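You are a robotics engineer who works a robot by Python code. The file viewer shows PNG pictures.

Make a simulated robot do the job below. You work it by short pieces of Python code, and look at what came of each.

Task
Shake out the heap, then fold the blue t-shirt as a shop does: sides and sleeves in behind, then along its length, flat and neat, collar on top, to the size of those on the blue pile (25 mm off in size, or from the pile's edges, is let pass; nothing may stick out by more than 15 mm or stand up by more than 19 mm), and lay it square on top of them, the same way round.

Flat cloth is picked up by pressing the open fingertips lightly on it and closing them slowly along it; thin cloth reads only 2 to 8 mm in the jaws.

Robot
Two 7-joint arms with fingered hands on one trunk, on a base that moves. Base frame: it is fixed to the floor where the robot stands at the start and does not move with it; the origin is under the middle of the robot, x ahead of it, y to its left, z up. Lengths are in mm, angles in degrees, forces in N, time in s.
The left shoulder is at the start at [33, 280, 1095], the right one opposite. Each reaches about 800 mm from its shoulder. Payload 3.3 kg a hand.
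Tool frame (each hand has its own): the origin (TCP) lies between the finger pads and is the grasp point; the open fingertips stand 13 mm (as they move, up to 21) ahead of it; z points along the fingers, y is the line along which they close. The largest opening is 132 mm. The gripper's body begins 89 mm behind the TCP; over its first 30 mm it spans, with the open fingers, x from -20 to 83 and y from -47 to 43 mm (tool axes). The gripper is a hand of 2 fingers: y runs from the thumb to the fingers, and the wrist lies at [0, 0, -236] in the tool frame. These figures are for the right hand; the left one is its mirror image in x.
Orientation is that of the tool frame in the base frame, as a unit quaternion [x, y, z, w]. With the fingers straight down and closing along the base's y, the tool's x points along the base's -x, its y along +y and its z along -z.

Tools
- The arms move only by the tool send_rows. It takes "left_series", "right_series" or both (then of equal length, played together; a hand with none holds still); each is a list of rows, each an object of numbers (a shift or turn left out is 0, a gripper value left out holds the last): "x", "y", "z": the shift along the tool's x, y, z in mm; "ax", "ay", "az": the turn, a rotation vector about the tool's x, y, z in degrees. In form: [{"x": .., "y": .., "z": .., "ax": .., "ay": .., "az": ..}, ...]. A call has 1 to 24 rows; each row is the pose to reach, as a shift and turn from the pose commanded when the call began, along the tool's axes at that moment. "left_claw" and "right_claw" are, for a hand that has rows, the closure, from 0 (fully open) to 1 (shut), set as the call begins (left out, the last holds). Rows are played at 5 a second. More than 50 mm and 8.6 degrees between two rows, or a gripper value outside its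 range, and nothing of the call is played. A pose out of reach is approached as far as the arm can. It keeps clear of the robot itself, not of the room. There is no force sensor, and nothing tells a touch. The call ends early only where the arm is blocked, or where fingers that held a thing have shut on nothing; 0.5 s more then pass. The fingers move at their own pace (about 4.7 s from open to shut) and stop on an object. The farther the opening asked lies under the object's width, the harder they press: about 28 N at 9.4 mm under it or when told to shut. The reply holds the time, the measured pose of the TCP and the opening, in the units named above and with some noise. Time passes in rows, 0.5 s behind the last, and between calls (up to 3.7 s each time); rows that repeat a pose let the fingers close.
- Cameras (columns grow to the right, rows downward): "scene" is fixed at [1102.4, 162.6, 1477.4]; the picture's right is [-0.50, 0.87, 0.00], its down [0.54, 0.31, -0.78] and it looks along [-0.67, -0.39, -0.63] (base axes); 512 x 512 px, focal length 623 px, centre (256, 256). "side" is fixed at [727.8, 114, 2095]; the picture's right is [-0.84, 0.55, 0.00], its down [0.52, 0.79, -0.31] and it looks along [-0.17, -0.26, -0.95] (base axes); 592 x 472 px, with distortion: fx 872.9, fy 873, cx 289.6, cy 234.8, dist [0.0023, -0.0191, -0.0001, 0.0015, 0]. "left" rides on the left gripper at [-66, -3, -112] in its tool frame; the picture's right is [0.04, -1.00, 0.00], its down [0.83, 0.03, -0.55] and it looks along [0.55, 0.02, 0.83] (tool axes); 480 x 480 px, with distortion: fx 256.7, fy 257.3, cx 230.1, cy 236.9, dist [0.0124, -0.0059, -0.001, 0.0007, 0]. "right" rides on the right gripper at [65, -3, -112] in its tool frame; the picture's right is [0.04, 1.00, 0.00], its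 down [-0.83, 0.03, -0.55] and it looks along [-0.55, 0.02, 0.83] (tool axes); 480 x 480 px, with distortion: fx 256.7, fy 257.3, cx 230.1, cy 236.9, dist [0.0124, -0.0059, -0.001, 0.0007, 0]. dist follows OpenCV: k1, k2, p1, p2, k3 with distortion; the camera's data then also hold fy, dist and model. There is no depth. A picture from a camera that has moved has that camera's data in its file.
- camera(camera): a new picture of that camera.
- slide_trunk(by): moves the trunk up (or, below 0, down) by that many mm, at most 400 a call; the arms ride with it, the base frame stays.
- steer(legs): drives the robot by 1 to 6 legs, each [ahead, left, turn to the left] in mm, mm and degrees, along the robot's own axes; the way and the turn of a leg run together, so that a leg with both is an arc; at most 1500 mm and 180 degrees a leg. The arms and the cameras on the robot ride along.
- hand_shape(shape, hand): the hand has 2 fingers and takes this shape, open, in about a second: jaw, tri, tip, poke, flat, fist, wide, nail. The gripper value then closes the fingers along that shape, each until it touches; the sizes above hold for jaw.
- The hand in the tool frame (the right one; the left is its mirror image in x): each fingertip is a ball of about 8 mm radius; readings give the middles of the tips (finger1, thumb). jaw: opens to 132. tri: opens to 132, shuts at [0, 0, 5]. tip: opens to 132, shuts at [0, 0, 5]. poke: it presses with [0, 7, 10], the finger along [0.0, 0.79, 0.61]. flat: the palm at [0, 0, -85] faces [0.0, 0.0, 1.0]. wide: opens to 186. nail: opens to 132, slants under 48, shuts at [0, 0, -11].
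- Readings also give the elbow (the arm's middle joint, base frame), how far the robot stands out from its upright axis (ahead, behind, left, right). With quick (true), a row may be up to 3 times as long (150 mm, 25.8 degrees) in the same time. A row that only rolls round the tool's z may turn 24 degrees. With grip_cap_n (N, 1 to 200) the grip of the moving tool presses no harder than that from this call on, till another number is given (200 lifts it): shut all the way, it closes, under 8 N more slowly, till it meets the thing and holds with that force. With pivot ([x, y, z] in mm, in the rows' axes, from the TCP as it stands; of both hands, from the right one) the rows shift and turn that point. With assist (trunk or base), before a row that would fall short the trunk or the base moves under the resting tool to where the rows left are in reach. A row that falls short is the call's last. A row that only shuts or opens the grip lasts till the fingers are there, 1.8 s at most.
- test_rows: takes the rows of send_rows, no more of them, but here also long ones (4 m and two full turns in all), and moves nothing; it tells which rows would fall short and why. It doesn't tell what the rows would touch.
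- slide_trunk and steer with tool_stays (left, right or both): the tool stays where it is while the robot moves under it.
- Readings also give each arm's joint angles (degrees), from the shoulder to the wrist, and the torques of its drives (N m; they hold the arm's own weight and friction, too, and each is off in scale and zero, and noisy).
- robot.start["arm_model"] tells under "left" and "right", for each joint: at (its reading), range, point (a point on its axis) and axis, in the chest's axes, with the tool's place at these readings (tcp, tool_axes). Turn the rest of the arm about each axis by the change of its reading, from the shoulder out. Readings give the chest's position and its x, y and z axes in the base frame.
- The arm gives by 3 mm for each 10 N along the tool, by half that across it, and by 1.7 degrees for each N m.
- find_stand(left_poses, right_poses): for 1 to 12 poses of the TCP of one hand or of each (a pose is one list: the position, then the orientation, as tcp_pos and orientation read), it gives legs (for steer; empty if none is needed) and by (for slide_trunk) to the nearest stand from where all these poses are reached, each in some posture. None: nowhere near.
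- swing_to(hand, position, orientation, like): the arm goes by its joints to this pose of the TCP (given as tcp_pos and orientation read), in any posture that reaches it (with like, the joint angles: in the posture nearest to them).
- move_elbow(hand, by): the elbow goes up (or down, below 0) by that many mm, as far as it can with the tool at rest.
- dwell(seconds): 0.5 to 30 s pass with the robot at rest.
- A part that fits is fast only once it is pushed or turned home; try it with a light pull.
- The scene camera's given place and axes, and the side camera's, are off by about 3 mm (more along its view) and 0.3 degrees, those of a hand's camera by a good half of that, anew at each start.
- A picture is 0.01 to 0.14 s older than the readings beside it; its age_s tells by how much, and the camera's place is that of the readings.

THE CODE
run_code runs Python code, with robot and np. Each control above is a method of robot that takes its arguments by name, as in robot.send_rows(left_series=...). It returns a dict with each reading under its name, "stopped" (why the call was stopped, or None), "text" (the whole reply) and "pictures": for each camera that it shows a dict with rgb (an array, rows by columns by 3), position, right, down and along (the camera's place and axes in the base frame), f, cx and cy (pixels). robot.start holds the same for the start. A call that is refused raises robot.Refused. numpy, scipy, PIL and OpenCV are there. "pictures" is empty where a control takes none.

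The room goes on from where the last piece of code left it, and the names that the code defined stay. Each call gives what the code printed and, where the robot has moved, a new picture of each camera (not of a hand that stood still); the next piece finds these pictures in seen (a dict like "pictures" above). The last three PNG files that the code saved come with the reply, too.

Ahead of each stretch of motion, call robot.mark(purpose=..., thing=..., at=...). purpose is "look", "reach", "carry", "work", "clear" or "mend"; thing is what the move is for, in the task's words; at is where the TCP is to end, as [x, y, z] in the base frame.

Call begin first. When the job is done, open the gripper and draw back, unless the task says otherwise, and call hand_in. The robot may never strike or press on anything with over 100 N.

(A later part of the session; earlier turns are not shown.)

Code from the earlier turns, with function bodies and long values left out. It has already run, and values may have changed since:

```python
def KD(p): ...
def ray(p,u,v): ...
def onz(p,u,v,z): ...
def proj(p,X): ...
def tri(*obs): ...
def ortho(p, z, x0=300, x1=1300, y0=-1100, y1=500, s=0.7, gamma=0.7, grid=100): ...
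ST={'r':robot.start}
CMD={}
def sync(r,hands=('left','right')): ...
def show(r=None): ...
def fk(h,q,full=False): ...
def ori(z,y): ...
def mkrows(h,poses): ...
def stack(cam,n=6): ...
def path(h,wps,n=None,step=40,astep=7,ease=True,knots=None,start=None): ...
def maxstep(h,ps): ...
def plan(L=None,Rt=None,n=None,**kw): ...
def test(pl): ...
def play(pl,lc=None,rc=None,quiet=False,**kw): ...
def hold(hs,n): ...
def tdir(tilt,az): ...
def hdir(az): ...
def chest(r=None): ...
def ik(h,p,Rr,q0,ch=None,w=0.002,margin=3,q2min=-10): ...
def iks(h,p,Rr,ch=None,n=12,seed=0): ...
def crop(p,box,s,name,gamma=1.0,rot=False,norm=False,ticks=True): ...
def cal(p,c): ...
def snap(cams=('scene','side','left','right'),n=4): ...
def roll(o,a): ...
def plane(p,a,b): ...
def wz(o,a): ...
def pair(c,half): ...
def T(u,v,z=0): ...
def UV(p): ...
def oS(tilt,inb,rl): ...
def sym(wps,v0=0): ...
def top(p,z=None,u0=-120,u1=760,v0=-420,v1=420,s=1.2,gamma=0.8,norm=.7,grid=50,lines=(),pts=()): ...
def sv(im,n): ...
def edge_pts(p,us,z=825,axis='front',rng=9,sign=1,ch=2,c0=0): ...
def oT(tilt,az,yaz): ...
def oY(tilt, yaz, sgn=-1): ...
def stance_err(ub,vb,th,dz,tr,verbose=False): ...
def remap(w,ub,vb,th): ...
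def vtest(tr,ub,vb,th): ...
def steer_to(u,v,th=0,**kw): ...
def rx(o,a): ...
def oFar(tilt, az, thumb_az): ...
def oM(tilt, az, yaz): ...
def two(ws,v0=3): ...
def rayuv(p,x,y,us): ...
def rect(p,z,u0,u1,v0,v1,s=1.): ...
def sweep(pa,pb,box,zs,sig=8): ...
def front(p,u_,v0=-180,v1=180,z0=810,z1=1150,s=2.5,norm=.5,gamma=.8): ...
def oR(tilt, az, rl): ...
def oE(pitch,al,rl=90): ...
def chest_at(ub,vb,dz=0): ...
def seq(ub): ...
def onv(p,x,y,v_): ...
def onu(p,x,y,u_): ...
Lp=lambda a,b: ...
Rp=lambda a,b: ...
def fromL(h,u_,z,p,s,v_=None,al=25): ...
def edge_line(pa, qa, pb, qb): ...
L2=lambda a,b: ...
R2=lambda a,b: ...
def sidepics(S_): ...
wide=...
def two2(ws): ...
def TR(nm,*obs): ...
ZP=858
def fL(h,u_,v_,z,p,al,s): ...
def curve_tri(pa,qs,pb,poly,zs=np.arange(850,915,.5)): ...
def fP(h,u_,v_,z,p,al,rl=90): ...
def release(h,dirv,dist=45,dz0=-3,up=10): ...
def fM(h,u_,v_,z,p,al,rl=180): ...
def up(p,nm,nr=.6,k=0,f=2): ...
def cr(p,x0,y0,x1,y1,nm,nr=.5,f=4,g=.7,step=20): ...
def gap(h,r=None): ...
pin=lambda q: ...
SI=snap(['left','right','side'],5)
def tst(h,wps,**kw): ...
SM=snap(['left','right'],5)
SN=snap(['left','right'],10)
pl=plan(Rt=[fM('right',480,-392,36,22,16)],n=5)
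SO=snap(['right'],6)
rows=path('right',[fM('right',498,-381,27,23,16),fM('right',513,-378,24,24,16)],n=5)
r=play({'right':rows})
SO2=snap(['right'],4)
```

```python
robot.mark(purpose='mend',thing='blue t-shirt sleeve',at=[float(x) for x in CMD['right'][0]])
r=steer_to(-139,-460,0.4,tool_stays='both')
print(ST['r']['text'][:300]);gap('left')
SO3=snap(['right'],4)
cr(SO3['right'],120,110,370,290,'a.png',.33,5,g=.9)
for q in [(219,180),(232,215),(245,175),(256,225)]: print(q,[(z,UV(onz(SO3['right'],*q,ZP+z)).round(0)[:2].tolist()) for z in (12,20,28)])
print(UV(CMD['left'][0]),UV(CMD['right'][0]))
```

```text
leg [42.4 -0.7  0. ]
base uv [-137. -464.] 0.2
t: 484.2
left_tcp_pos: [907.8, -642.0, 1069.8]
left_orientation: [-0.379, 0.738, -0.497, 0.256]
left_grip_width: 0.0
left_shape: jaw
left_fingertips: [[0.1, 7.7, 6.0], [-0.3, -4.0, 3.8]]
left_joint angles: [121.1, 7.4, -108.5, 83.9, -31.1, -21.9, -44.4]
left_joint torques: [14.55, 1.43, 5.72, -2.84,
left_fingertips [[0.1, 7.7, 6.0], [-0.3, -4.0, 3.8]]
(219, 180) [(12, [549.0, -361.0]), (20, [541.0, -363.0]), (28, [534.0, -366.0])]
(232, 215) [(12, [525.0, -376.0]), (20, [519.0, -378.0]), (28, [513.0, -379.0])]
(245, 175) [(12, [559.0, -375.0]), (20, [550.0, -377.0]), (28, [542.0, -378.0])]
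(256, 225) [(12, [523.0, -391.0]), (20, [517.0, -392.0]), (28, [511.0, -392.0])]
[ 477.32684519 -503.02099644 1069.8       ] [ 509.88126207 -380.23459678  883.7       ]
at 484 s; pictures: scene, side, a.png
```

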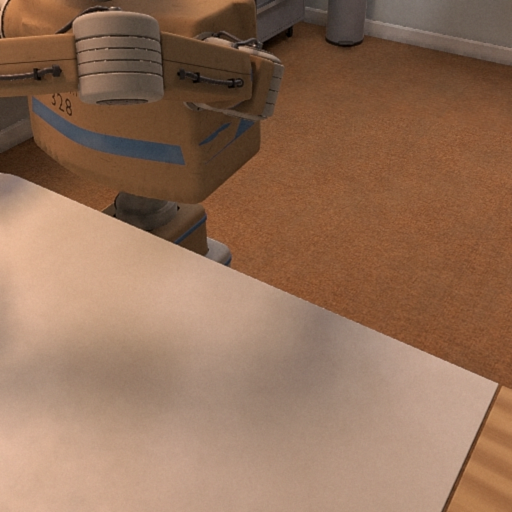

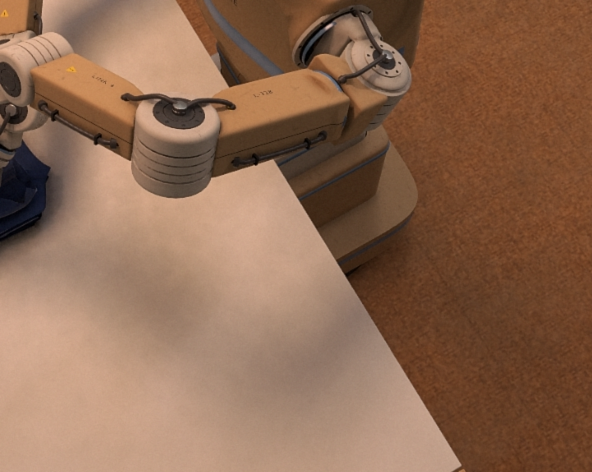

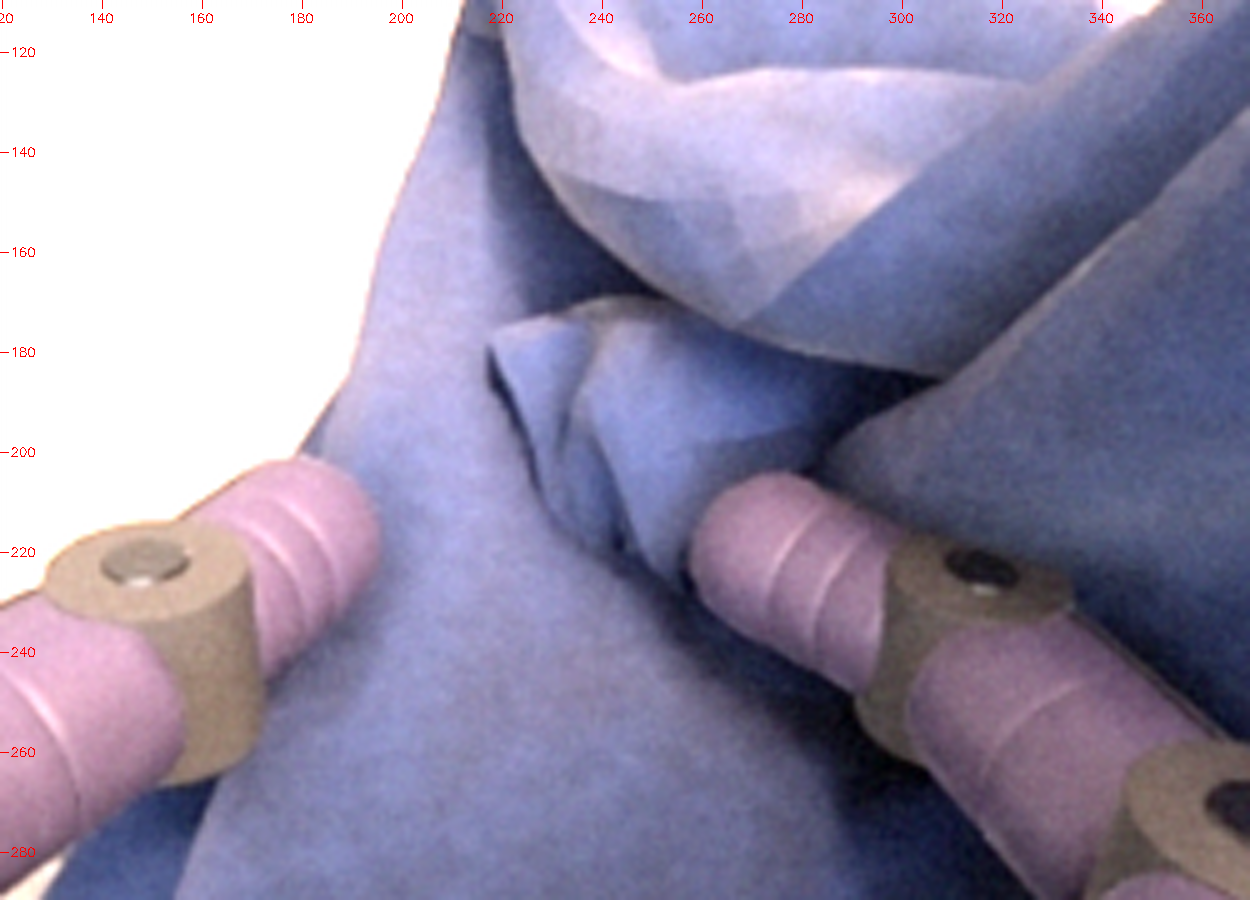

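```python
for al in (6,10,14):
    rows=path('right',[fM('right',524,-377,33,22,(16+al)/2),fM('right',538,-377,30,22,al),fM('right',540,-378,23,22,al)],n=6)
    rows+=path('right',[fM('right',541,-390,23,22,al)],start=rows[-1],n=6)
    rows+=path('right',[fM('right',552,-415,27,18,al-3),fM('right',585,-455,27,14,al-6)],start=rows[-1],n=8)
    r=test({'right':rows})
```

```text
TEST 20 rows: right hand would fall short: row 4, 5, 6, 7, 8, 9, 10, 11, 12, 13 (row 4: the arm would meet the robot's body; short by 4.0 mm and 1.0 degrees; the last pose is in reach with the trunk moved by -50.0 mm; with assist the robot looks for a place from which the rows are in reach)
right fingertips at the last pose, as now bent (base frame): [[1017.0, -624.0, 885.0], [1020.0, -576.0, 885.0]]
TEST 20 rows: right hand would fall short: row 5, 6, 7, 8 (row 5: the arm would meet the robot's body; short by 5.0 mm and 1.0 degrees; another posture of the arm reaches the last pose; with assist the robot looks for a place from which the rows are in reach)
right fingertips at the last pose, as now bent (base frame): [[1019.0, -624.0, 885.0], [1018.0, -576.0, 885.0]]
TEST 20 rows: every row is in reach
right fingertips at the last pose, as now bent (base frame): [[1020.0, -624.0, 885.0], [1017.0, -576.0, 885.0]]
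at 484 s; pictures: scene, side
```

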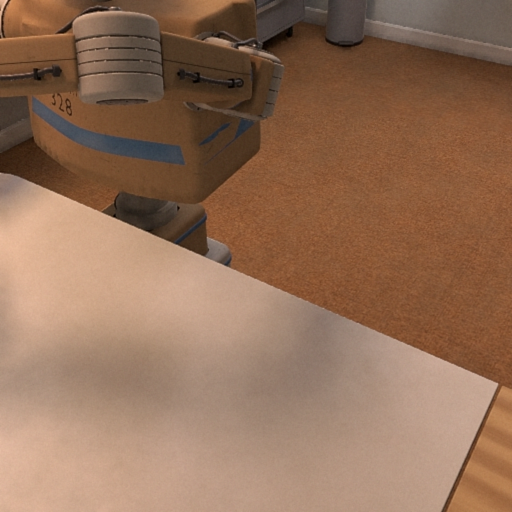

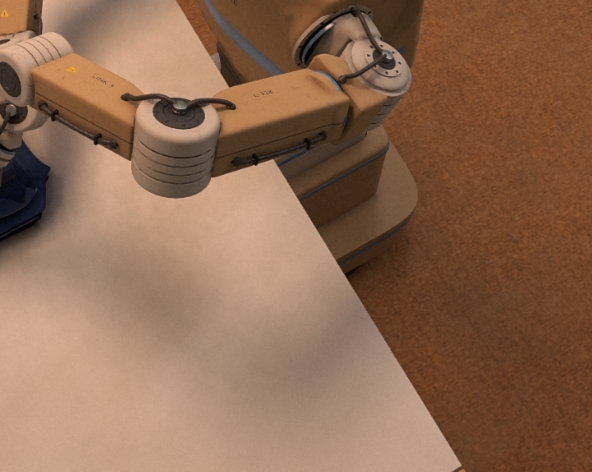

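```python
rows=path('right',[fM('right',524,-376,30,22,15),fM('right',537,-376,28,22,14),fM('right',539,-377,23,22,14)],n=6)
robot.mark(purpose='mend',thing='blue t-shirt sleeve',at=[float(x) for x in rows[-1][0]])
r=play({'right':rows},quiet=True)
SO4=snap(['right'],2);cr(SO4['right'],120,110,370,290,'b.png',.33,4,g=.9)
rows=path('right',[fM('right',541,-386,23,22,14)],n=6);rows+=[rows[-1]]*2
r=play({'right':rows},rc=1.0);gap('right')
SO5=snap(['right'],3);cr(SO5['right'],120,110,370,290,'a.png',.33,4,g=.9)
```

```text
t 489.8 stopped None base [296.9, -563.9, -3.4] chest [314.0, -562.0, 1097.3] [0.9962, -0.056, -0.0663]
  left [907.5, -641.9, 1069.7] z [ 0.75 -0.54 -0.38] y [-0.3   0.22 -0.93] w 0.0 q [121.1, 7.4, -108.5, 83.9, -31.1, -21.9, -44.4] elb [608.0, -288.0, 1224.0]
  right [974.2, -529.4, 882.5] z [ 0.91  0.17 -0.38] y [ 0.18 -0.98 -0.  ] w 0.0 q [85.5, -12.6, -101.3, 47.0, -18.6, -42.1, -157.6] elb [592.0, -768.0, 1053.0]
  err right [ 0.1  0.6 -0.4] 0.3
right_fingertips [[-0.2, 5.6, 7.0], [0.6, -2.9, 4.8]]
at 490 s; pictures: scene, right, side, b.png, a.png
```

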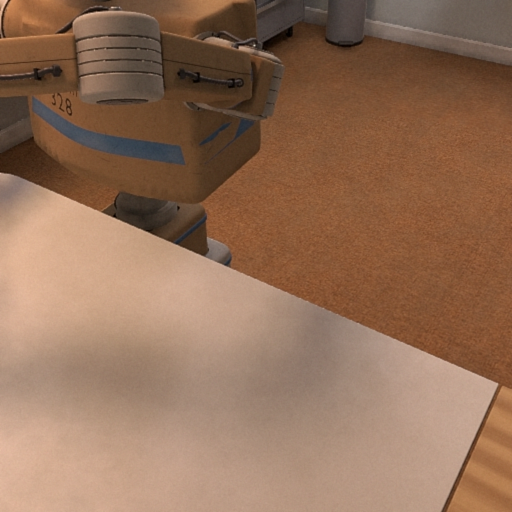

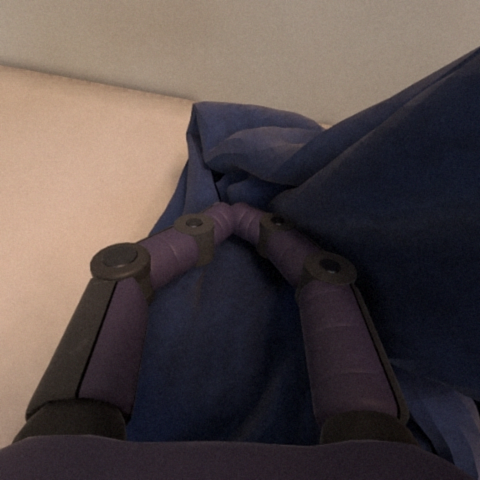

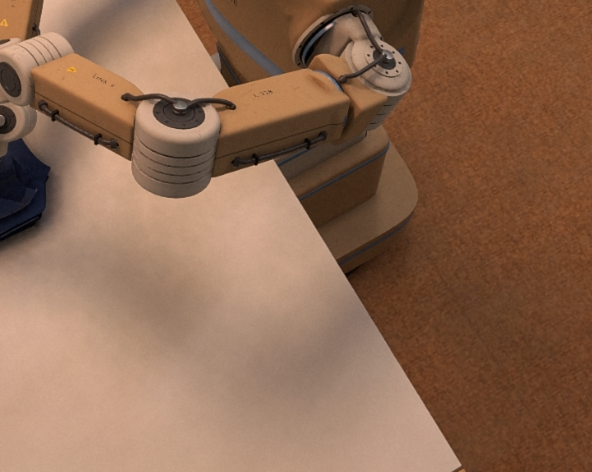

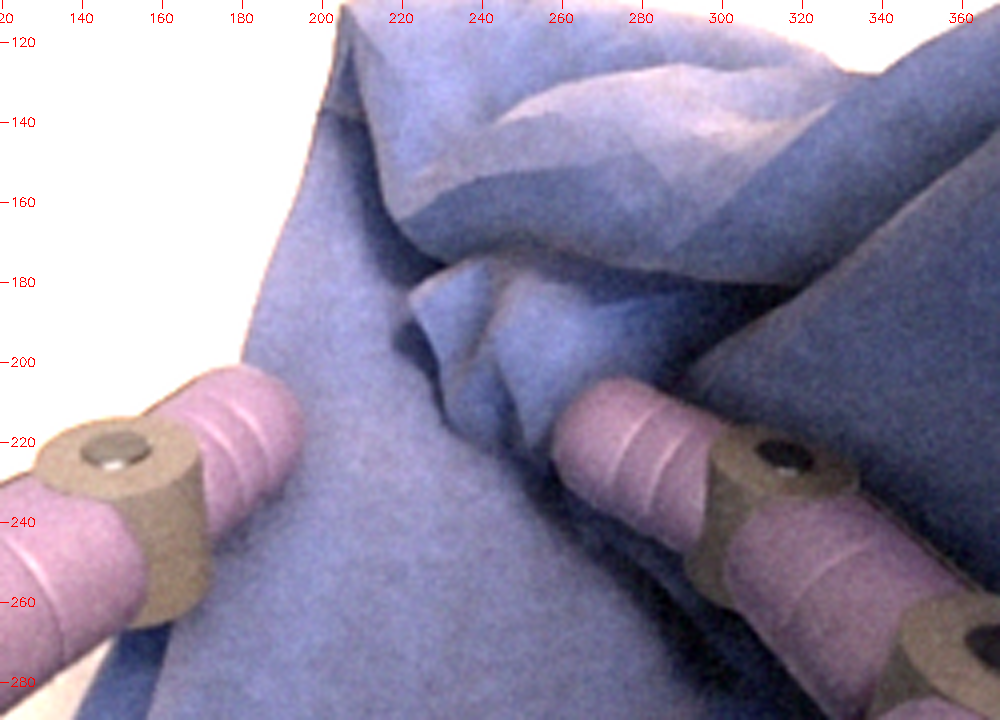

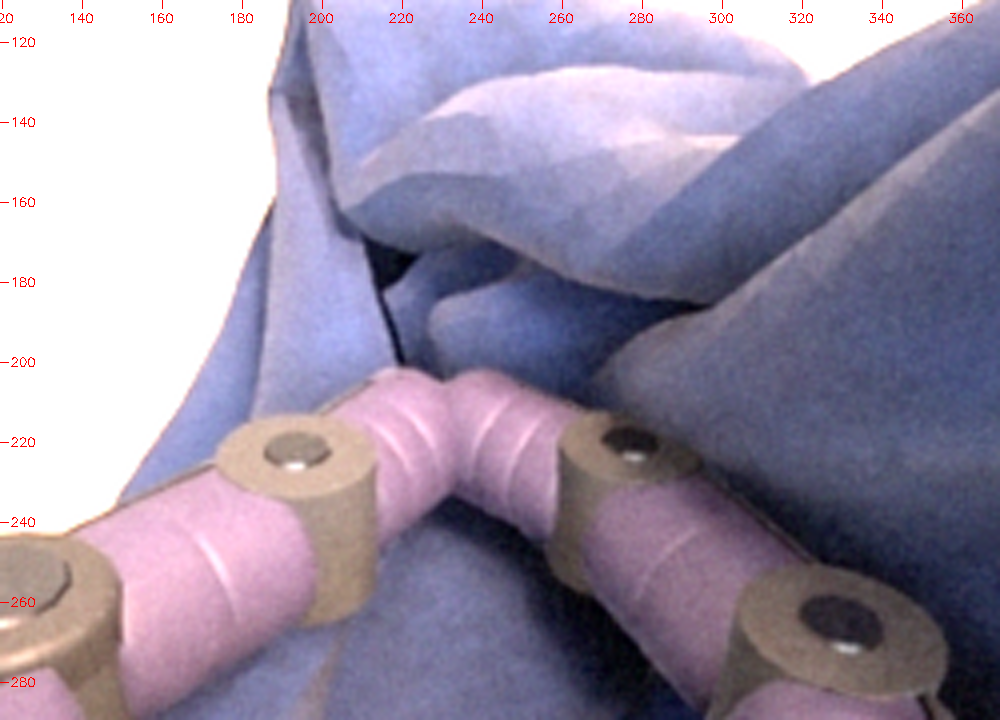

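```python
show();gap('left');gap('right')
SP=snap(['left','right'],5)
wide(SP);up(SP['right'],'b.png',.45);print(UV(SP['right']['position']))
sv(top(SP['right'],z=ZP+12,u0=400,u1=700,v0=-520,v1=-280,s=3.4,norm=.36,lines=(-339,),grid=25),'c.png')
```

```text
t 489.8 stopped None base [296.9, -563.9, -3.4] chest [314.0, -562.0, 1097.3] [0.9962, -0.056, -0.0663]
  left [907.5, -641.9, 1069.7] z [ 0.75 -0.54 -0.38] y [-0.3   0.22 -0.93] w 0.0 q [121.1, 7.4, -108.5, 83.9, -31.1, -21.9, -44.4] elb [608.0, -288.0, 1224.0]
  right [974.2, -529.4, 882.5] z [ 0.91  0.17 -0.38] y [ 0.18 -0.98 -0.  ] w 0.0 q [85.5, -12.6, -101.3, 47.0, -18.6, -42.1, -157.6] elb [592.0, -768.0, 1053.0]
left_fingertips [[0.1, 7.7, 6.0], [-0.3, -4.0, 3.8]]
right_fingertips [[-0.2, 5.6, 7.0], [0.6, -2.9, 4.8]]
[ 460.1874769  -402.59902646  985.2       ]
at 490 s; pictures: a.png, b.png, c.png
```

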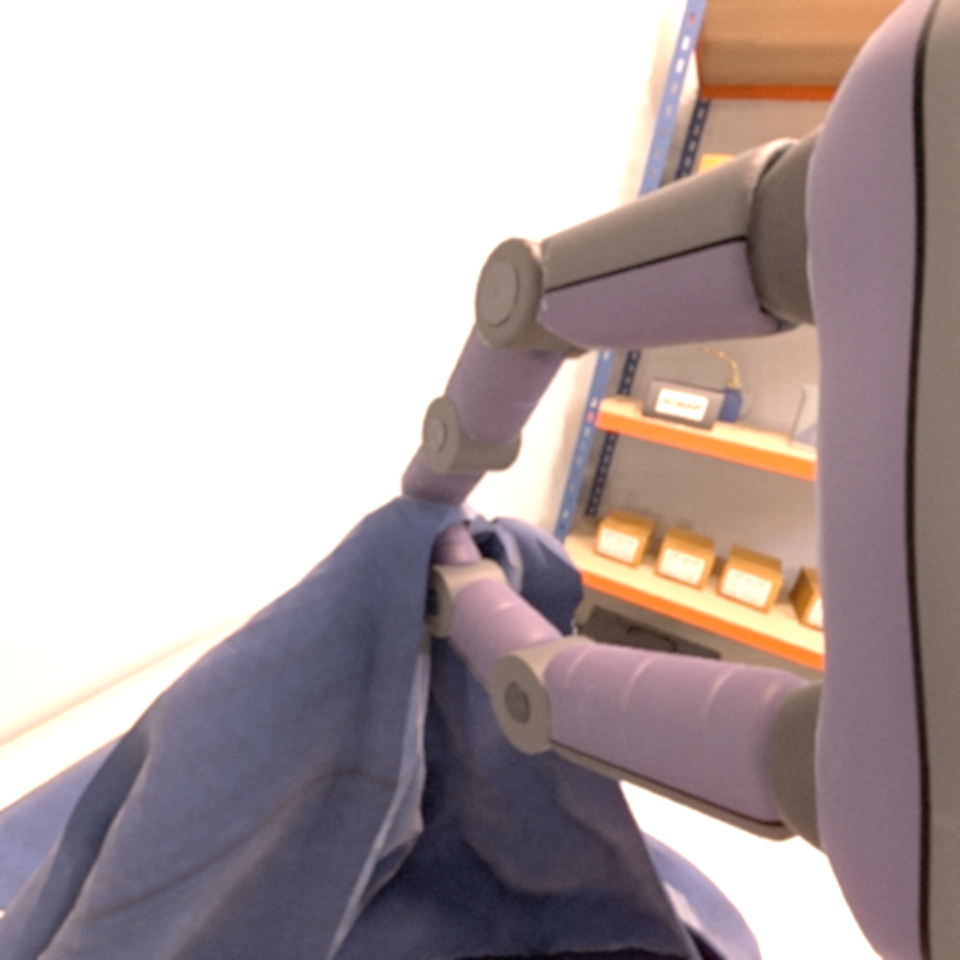

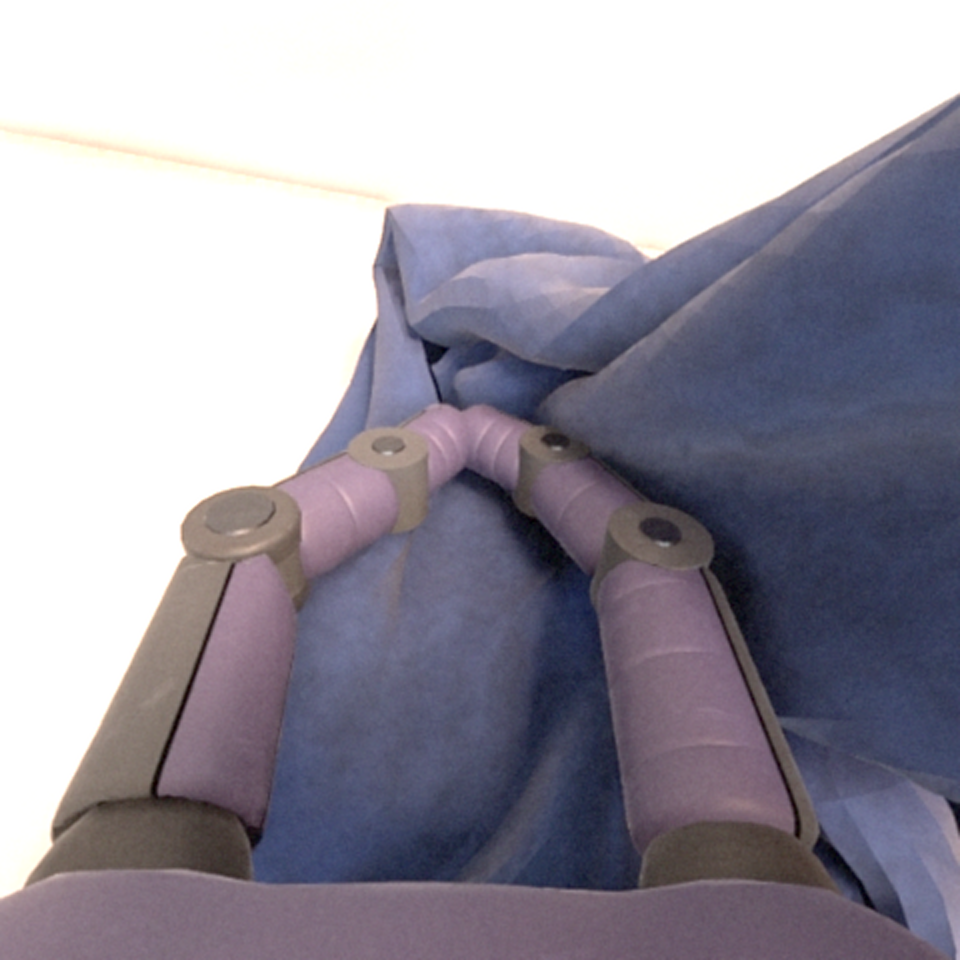

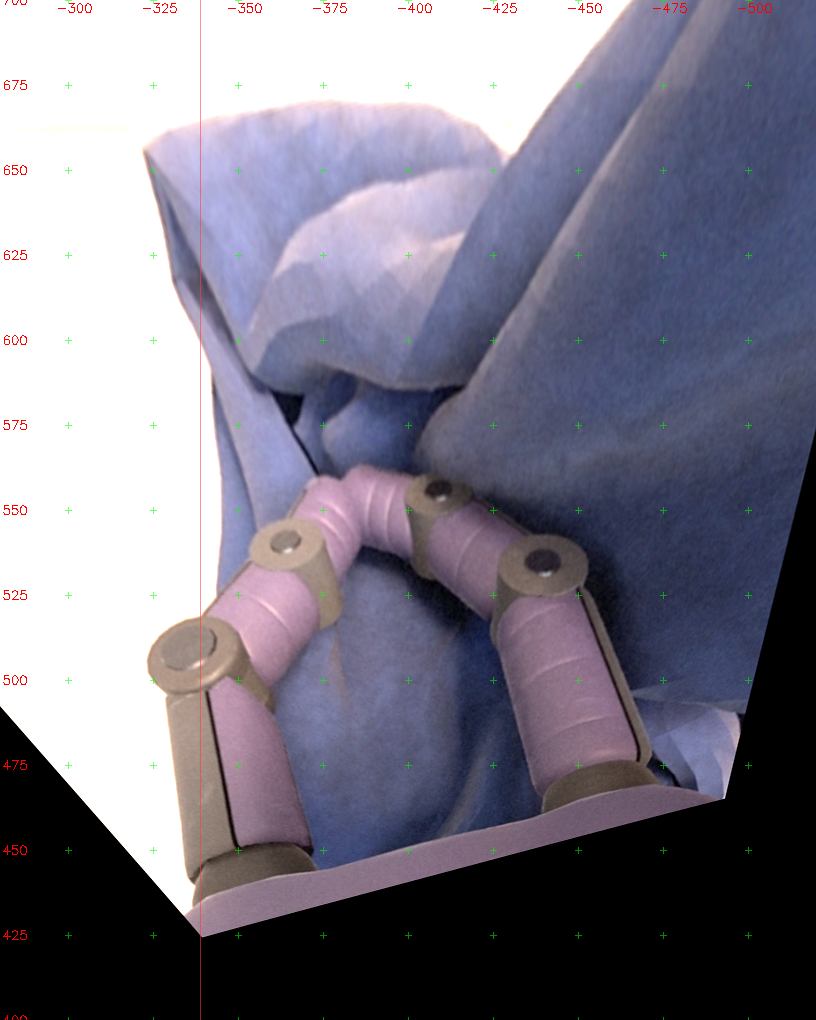

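```python
rows=path('right',[fM('right',539,-377,23,22,14)],n=6)
rows+=path('right',[fM('right',541,-378,29,21,14),fM('right',562,-400,29,19,12),fM('right',584,-428,29,17,9)],start=rows[-1],n=10)
Lr=[CMD['left']]*7+path('left',[fP('left',492,-506,206,22,32)],n=9)
r=test({'left':Lr,'right':rows});assert 'every row' in r['text'],r['text']
robot.mark(purpose='mend',thing='blue t-shirt sleeve',at=[float(x) for x in rows[-1][0]])
r=play({'left':Lr,'right':rows},rc=0.76);gap('left');gap('right')
SQ=snap(['left','right'],4)
wide(SQ);up(SQ['right'],'b.png',.45);print(UV(SQ['right']['position']))
```

```text
TEST 16 rows: every row is in reach
left fingertips at the last pose, as now bent (base frame): [[920.0, -645.0, 1058.0], [922.0, -646.0, 1069.0]]
right fingertips at the last pose, as now bent (base frame): [[1022.0, -579.0, 886.0], [1019.0, -570.0, 887.0]]
t 494.2 stopped None base [296.9, -563.9, -3.4] chest [314.2, -562.0, 1097.3] [0.9962, -0.056, -0.0664]
  left [917.4, -642.9, 1066.1] z [ 0.75 -0.54 -0.37] y [-0.3   0.22 -0.93] w 0.0 q [120.0, 6.7, -109.1, 81.0, -29.7, -20.6, -46.0] elb [610.0, -291.0, 1219.0]
  right [1015.1, -573.2, 887.9] z [ 0.95  0.09 -0.29] y [ 0.09 -1.    0.  ] w 32.2 q [83.7, -14.7, -106.3, 34.2, -10.9, -37.8, -158.5] elb [588.0, -758.0, 1042.0]
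  err left [-0.3 -0.2 -0.1] 0.1
  err right [ 0.9  1.1 -0.6] 0.2
left_fingertips [[0.1, 7.7, 6.0], [-0.3, -4.0, 3.8]]
right_fingertips [[0.0, 23.7, 5.2], [-0.5, -24.4, 4.1]]
[ 493.8738816  -437.95360379  982.9       ]
at 495 s; pictures: scene, right, left, side, a.png, b.png
```

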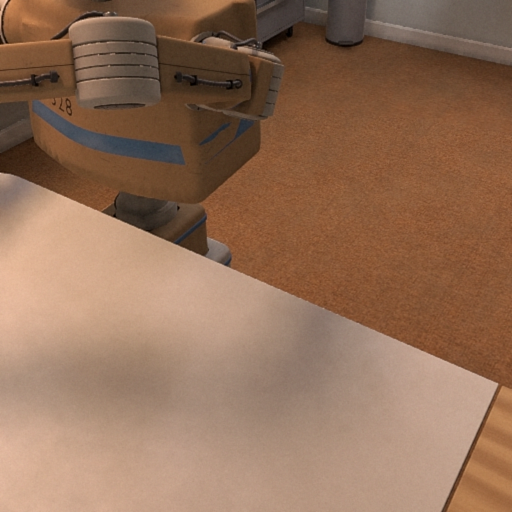

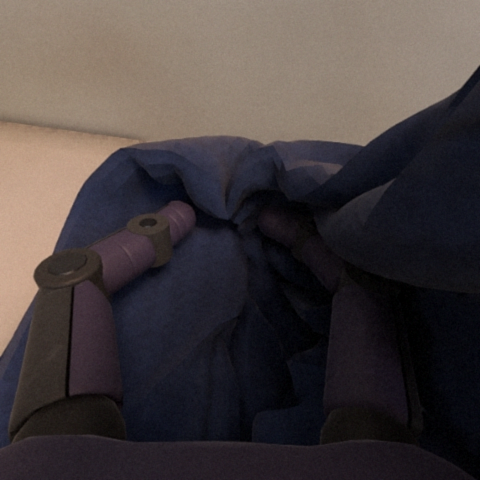

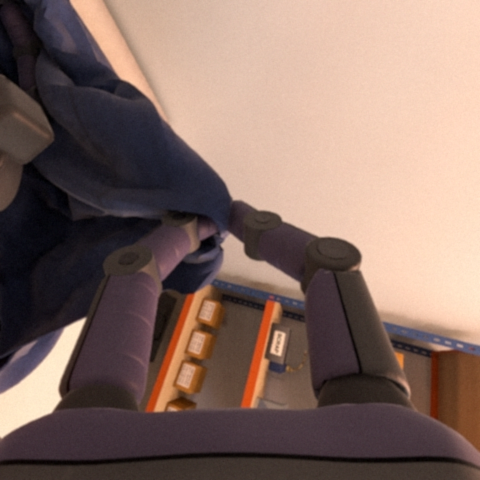

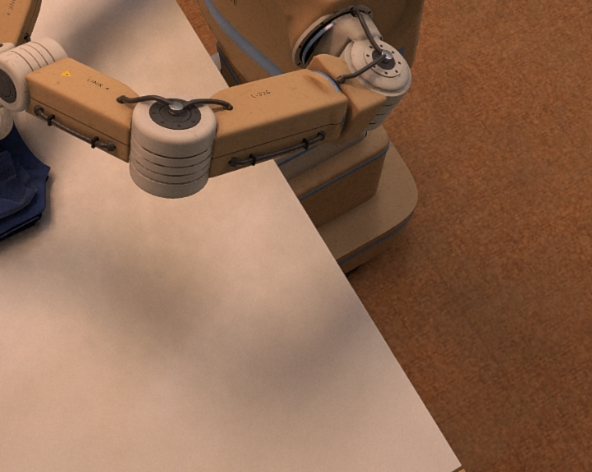

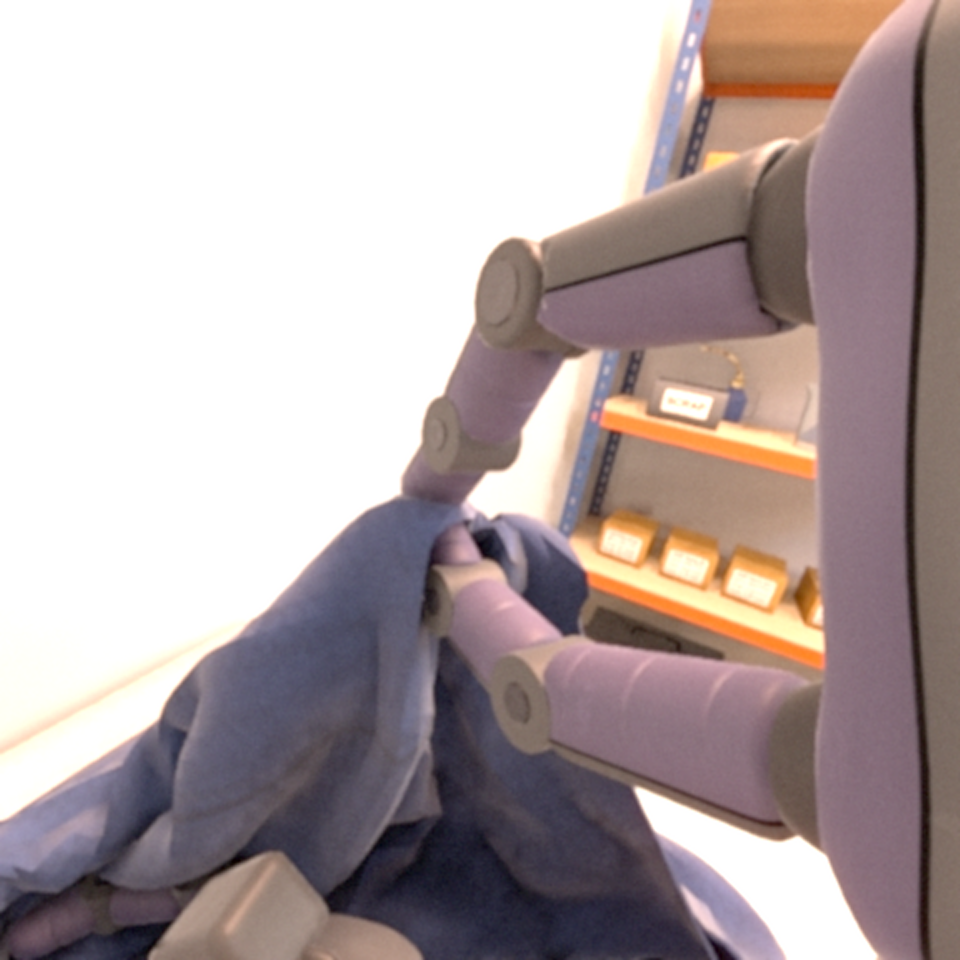

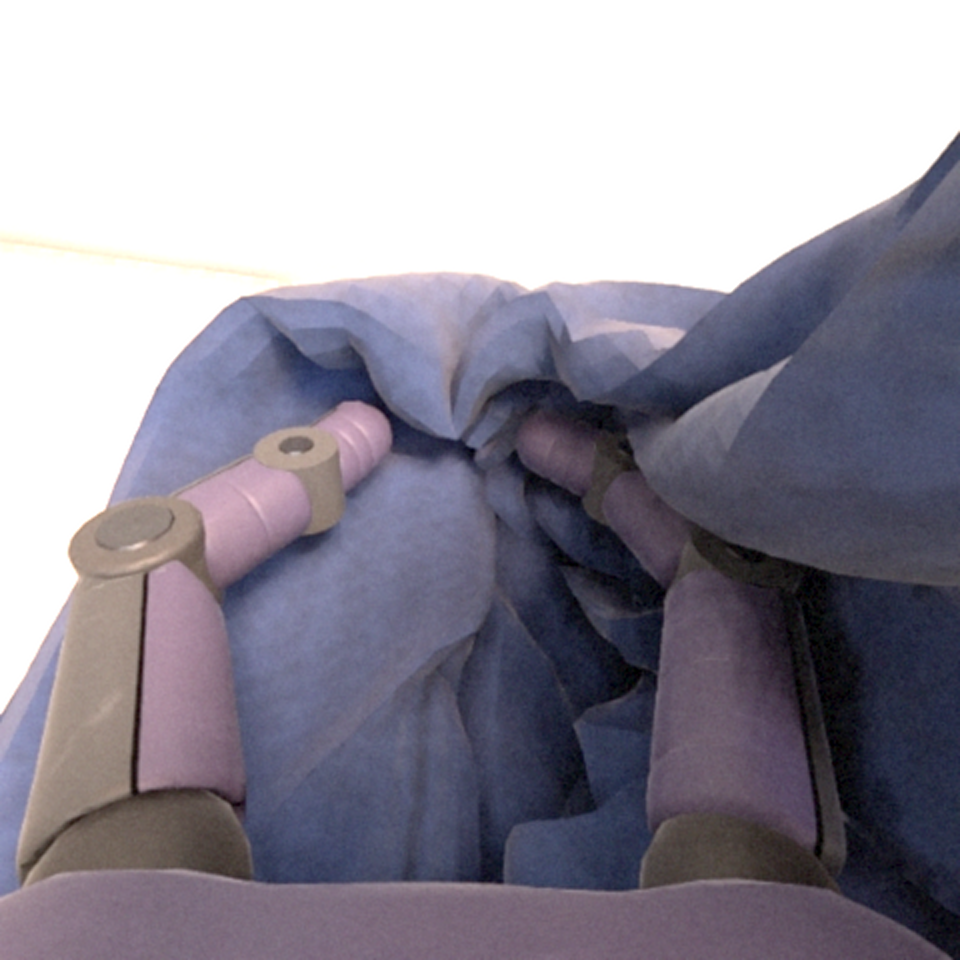

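```python
for nm,q in [('corner',(122,149)),('corner2',(83,185)),('edge',(56,250)),('far',(220,137)),('far2',(310,141)),('V',(228,220)),('wr1',(245,255)),('wr2',(145,390))]:
    print(nm,[(z,UV(onz(SQ['right'],*q,ZP+z)).round(0)[:2].tolist()) for z in (10,20,30,40,50)])
sv(top(SQ['right'],z=ZP+15,u0=440,u1=700,v0=-540,v1=-300,s=3.6,norm=.3,lines=(-339,),grid=25),'c.png')
cr(dict(rgb=np.ascontiguousarray(np.rot90(SQ['left']['rgb'],1))),0,280,260,480,'a.png',.5,4,g=.9)
for nm,q in [('far1',(0,825)),('far2',(80,775)),('far3',(150,735))]:
    print(nm,[(z,UV(onz(SQ['left'],*Lp(*q),ZP+z)).round(0)[:2].tolist()) for z in (20,30,40,50)])
```

```text
corner [(10, [657.0, -330.0]), (20, [642.0, -339.0]), (30, [628.0, -348.0]), (40, [614.0, -358.0]), (50, [600.0, -367.0])]
corner2 [(10, [611.0, -323.0]), (20, [601.0, -333.0]), (30, [591.0, -343.0]), (40, [580.0, -353.0]), (50, [570.0, -363.0])]
edge [(10, [559.0, -337.0]), (20, [554.0, -346.0]), (30, [548.0, -355.0]), (40, [542.0, -363.0]), (50, [537.0, -372.0])]
far [(10, [693.0, -400.0]), (20, [675.0, -403.0]), (30, [658.0, -406.0]), (40, [641.0, -410.0]), (50, [623.0, -413.0])]
far2 [(10, [705.0, -475.0]), (20, [686.0, -472.0]), (30, [668.0, -469.0]), (40, [650.0, -465.0]), (50, [631.0, -462.0])]
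V [(10, [600.0, -423.0]), (20, [591.0, -424.0]), (30, [582.0, -426.0]), (40, [573.0, -427.0]), (50, [563.0, -428.0])]
wr1 [(10, [577.0, -437.0]), (20, [569.0, -437.0]), (30, [562.0, -437.0]), (40, [555.0, -437.0]), (50, [548.0, -437.0])]
wr2 [(10, [506.0, -408.0]), (20, [505.0, -410.0]), (30, [504.0, -413.0]), (40, [503.0, -416.0]), (50, [502.0, -418.0])]
far1 [(20, [645.0, -466.0]), (30, [636.0, -463.0]), (40, [627.0, -460.0]), (50, [618.0, -456.0])]
far2 [(20, [644.0, -496.0]), (30, [635.0, -491.0]), (40, [626.0, -487.0]), (50, [617.0, -483.0])]
far3 [(20, [642.0, -527.0]), (30, [633.0, -521.0]), (40, [624.0, -516.0]), (50, [615.0, -510.0])]
at 495 s; pictures: c.png, a.png
```

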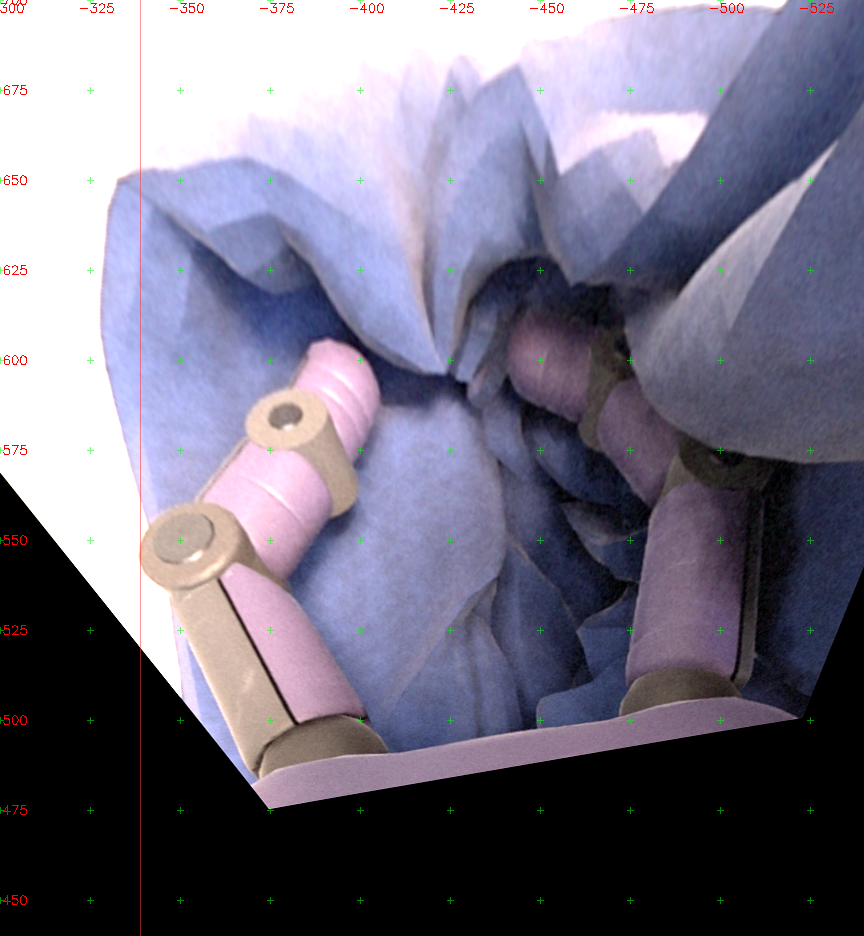

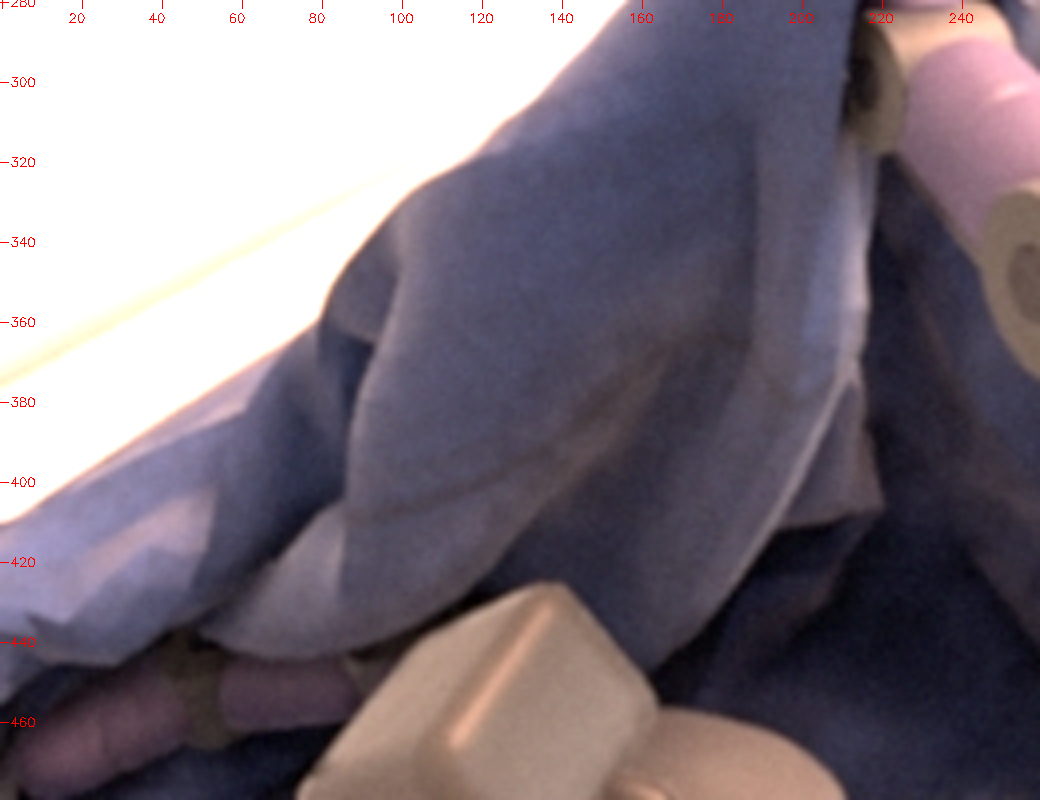

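```python
rows=path('right',[fM('right',555,-408,31,18,12),fM('right',505,-392,38,22,16),fM('right',462,-392,36,26,18)],n=10)
rows2=path('right',[fM('right',450,-392,21,27,18),fM('right',395,-392,19.5,28,18),fM('right',342,-392,18,29,18),fM('right',315,-400,40,30,18)],start=rows[-1],n=13)
r=test({'right':rows+rows2});assert 'every row' in r['text'],r['text']
robot.mark(purpose='mend',thing='blue t-shirt hem',at=[float(x) for x in rows[-1][0]])
r=play({'right':rows});gap('left')
SR=snap(['left','right'],4)
wide(SR);up(SR['right'],'b.png',.45);print(UV(SR['right']['position']))
```

```text
TEST 23 rows: every row is in reach
right fingertips at the last pose, as now bent (base frame): [[759.0, -551.0, 898.0], [746.0, -505.0, 898.0]]
t 497.8 stopped None base [296.9, -563.9, -3.4] chest [314.1, -562.2, 1096.1] [0.9962, -0.056, -0.0668]
  left [917.4, -643.1, 1066.2] z [ 0.75 -0.54 -0.38] y [-0.3   0.22 -0.93] w 0.0 q [120.1, 6.7, -109.0, 81.0, -29.8, -20.5, -46.0] elb [610.0, -291.0, 1218.0]
  right [895.3, -530.6, 895.7] z [ 0.87  0.22 -0.43] y [ 0.25 -0.97 -0.  ] w 32.5 q [90.7, -2.6, -97.3, 77.8, -37.3, -54.4, -141.6] elb [604.0, -818.0, 1078.0]
  err right [ 0.2  0.8 -0.5] 0.3
left_fingertips [[0.1, 7.7, 6.0], [-0.3, -4.0, 3.8]]
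[ 388.91779686 -411.69202966 1002.5       ]
at 498 s; pictures: scene, right, side, a.png, b.png
```

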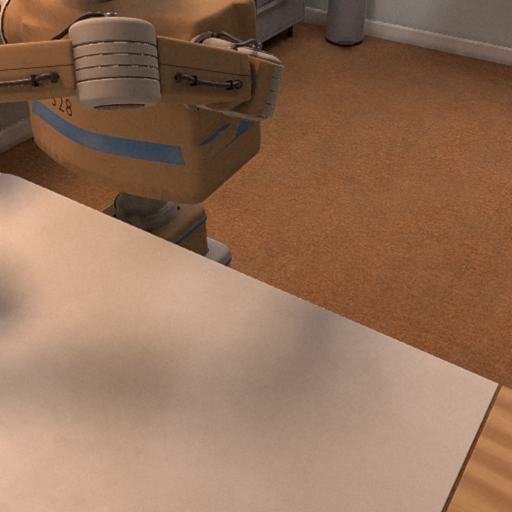

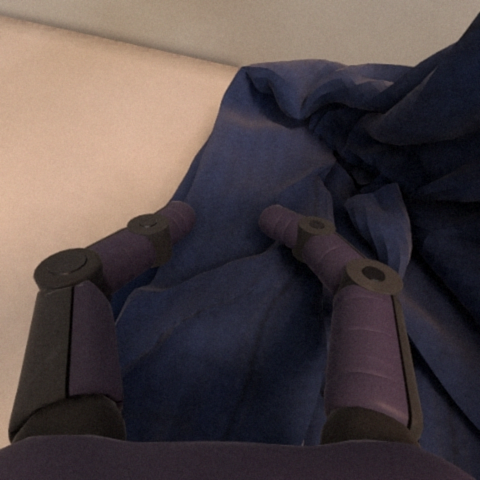

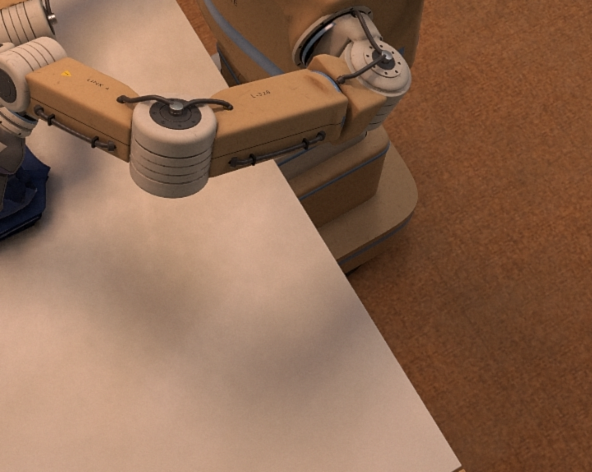

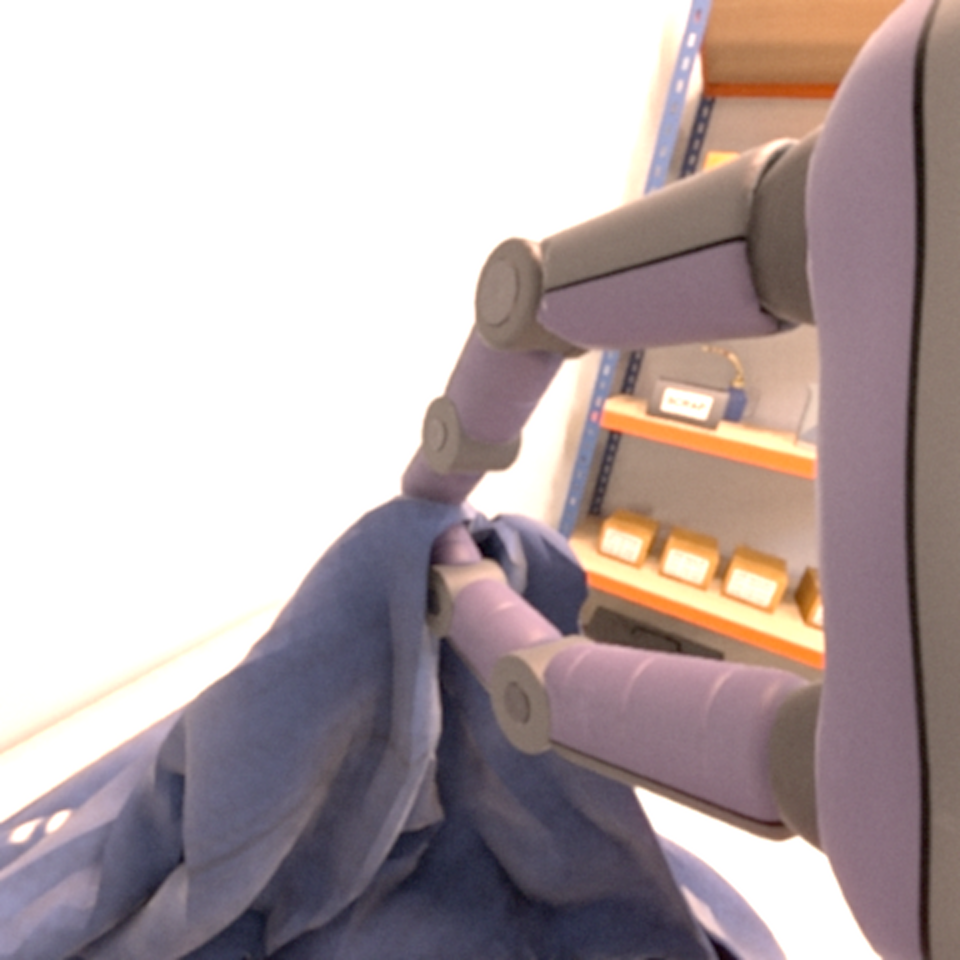

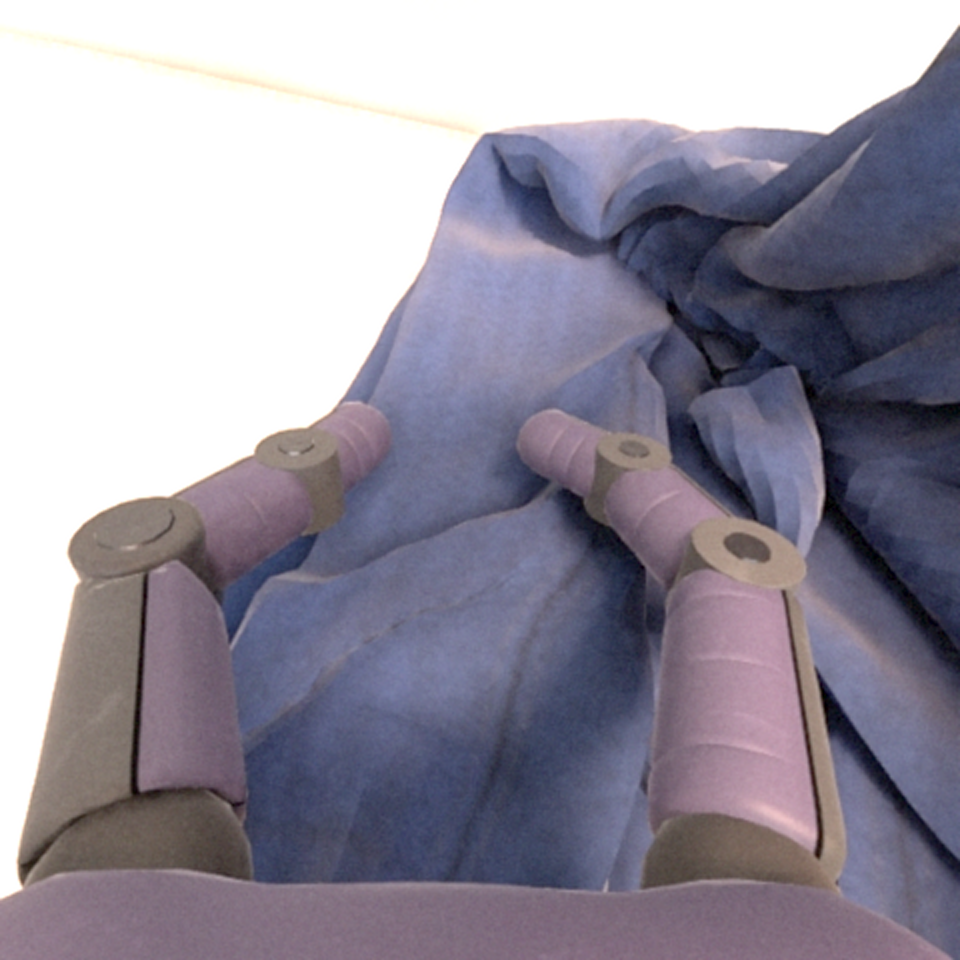

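```python
def hmap(pa,pb,box,zs,sig=6,st=10,th=.55):
    res=sweep(pa,pb,box,ZP+np.array(zs,float),sig);best=np.array(zs)[res.argmax(0)];sc=res.max(0)
    u0,u1,v0,v1=box
    for i in range(0,u1-u0,st): print(u1-i,' '.join(('%3d'%best[i,j] if sc[i,j]>th else '  .') for j in range(st//2,v1-v0,st)))
    print('   ',' '.join('%3d'%(-(v1-j)) for j in range(st//2,v1-v0,st)))
    return best,sc
_=hmap(SN['right'],SI['right'],(340,500,-510,-340),np.arange(-5,50),7)
sv(top(SR['right'],z=ZP+15,u0=360,u1=700,v0=-580,v1=-300,s=3.2,norm=.3,lines=(-339,),grid=25),'c.png')
```

```text
500   7   9  43   .   .   .   .   .   .  36  31   .  35   .   .   .   .
490   8   9  15   .   .   .   .   .   .  36   .   .   .   .   .   .   .
480   8  11  18   .   .   .   .   .   .   .   .   .   .   .   .   .   .
470   8  11  19   .   .   .   .   .   .   .   .   .   .   .  26  26  26
460   9  11  19   .   .   .   .   .   .   .   .   .   .   .   .  28  28
450  13  14  22   .   .   .   .   .   .   .   .   .  27   .   .  29  28
440  49   .   .   .   .  32  32   .   .   .   .   .   .   .   .   .  30
430   .   .   .   .   .   .  34   .   .   .   .   .   .   .   .   .   .
420   .   .   .   .   .   .  34   .   .  31  32  32   .   .   .   .   5
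410   .   .   .   .   .   .  33  31  31  34  34  34   .   .   .   .   5
400   .   .   .   .   .  18  20  22  27  32  33  33   .   .   .   .   4
390   .   .   .  25  25  20  19  19  19  29  29  29  20   .   .   .   .
380   .   .   .   .  25   .   .   .   .   .   .   .   .   .   .   .   .
370   .   .   .   .   .  23  22   .   .   .   .   .   7   .   .   .   .
360   .   .   .   .   .   .  21   .   .   .   .   .   .   .   .   .   .
350   .   .   .   .   .   .   .   .   .   .   .   .   .   .   .   .   .
    345 355 365 375 385 395 405 415 425 435 445 455 465 475 485 495 505
at 498 s; pictures: c.png
```

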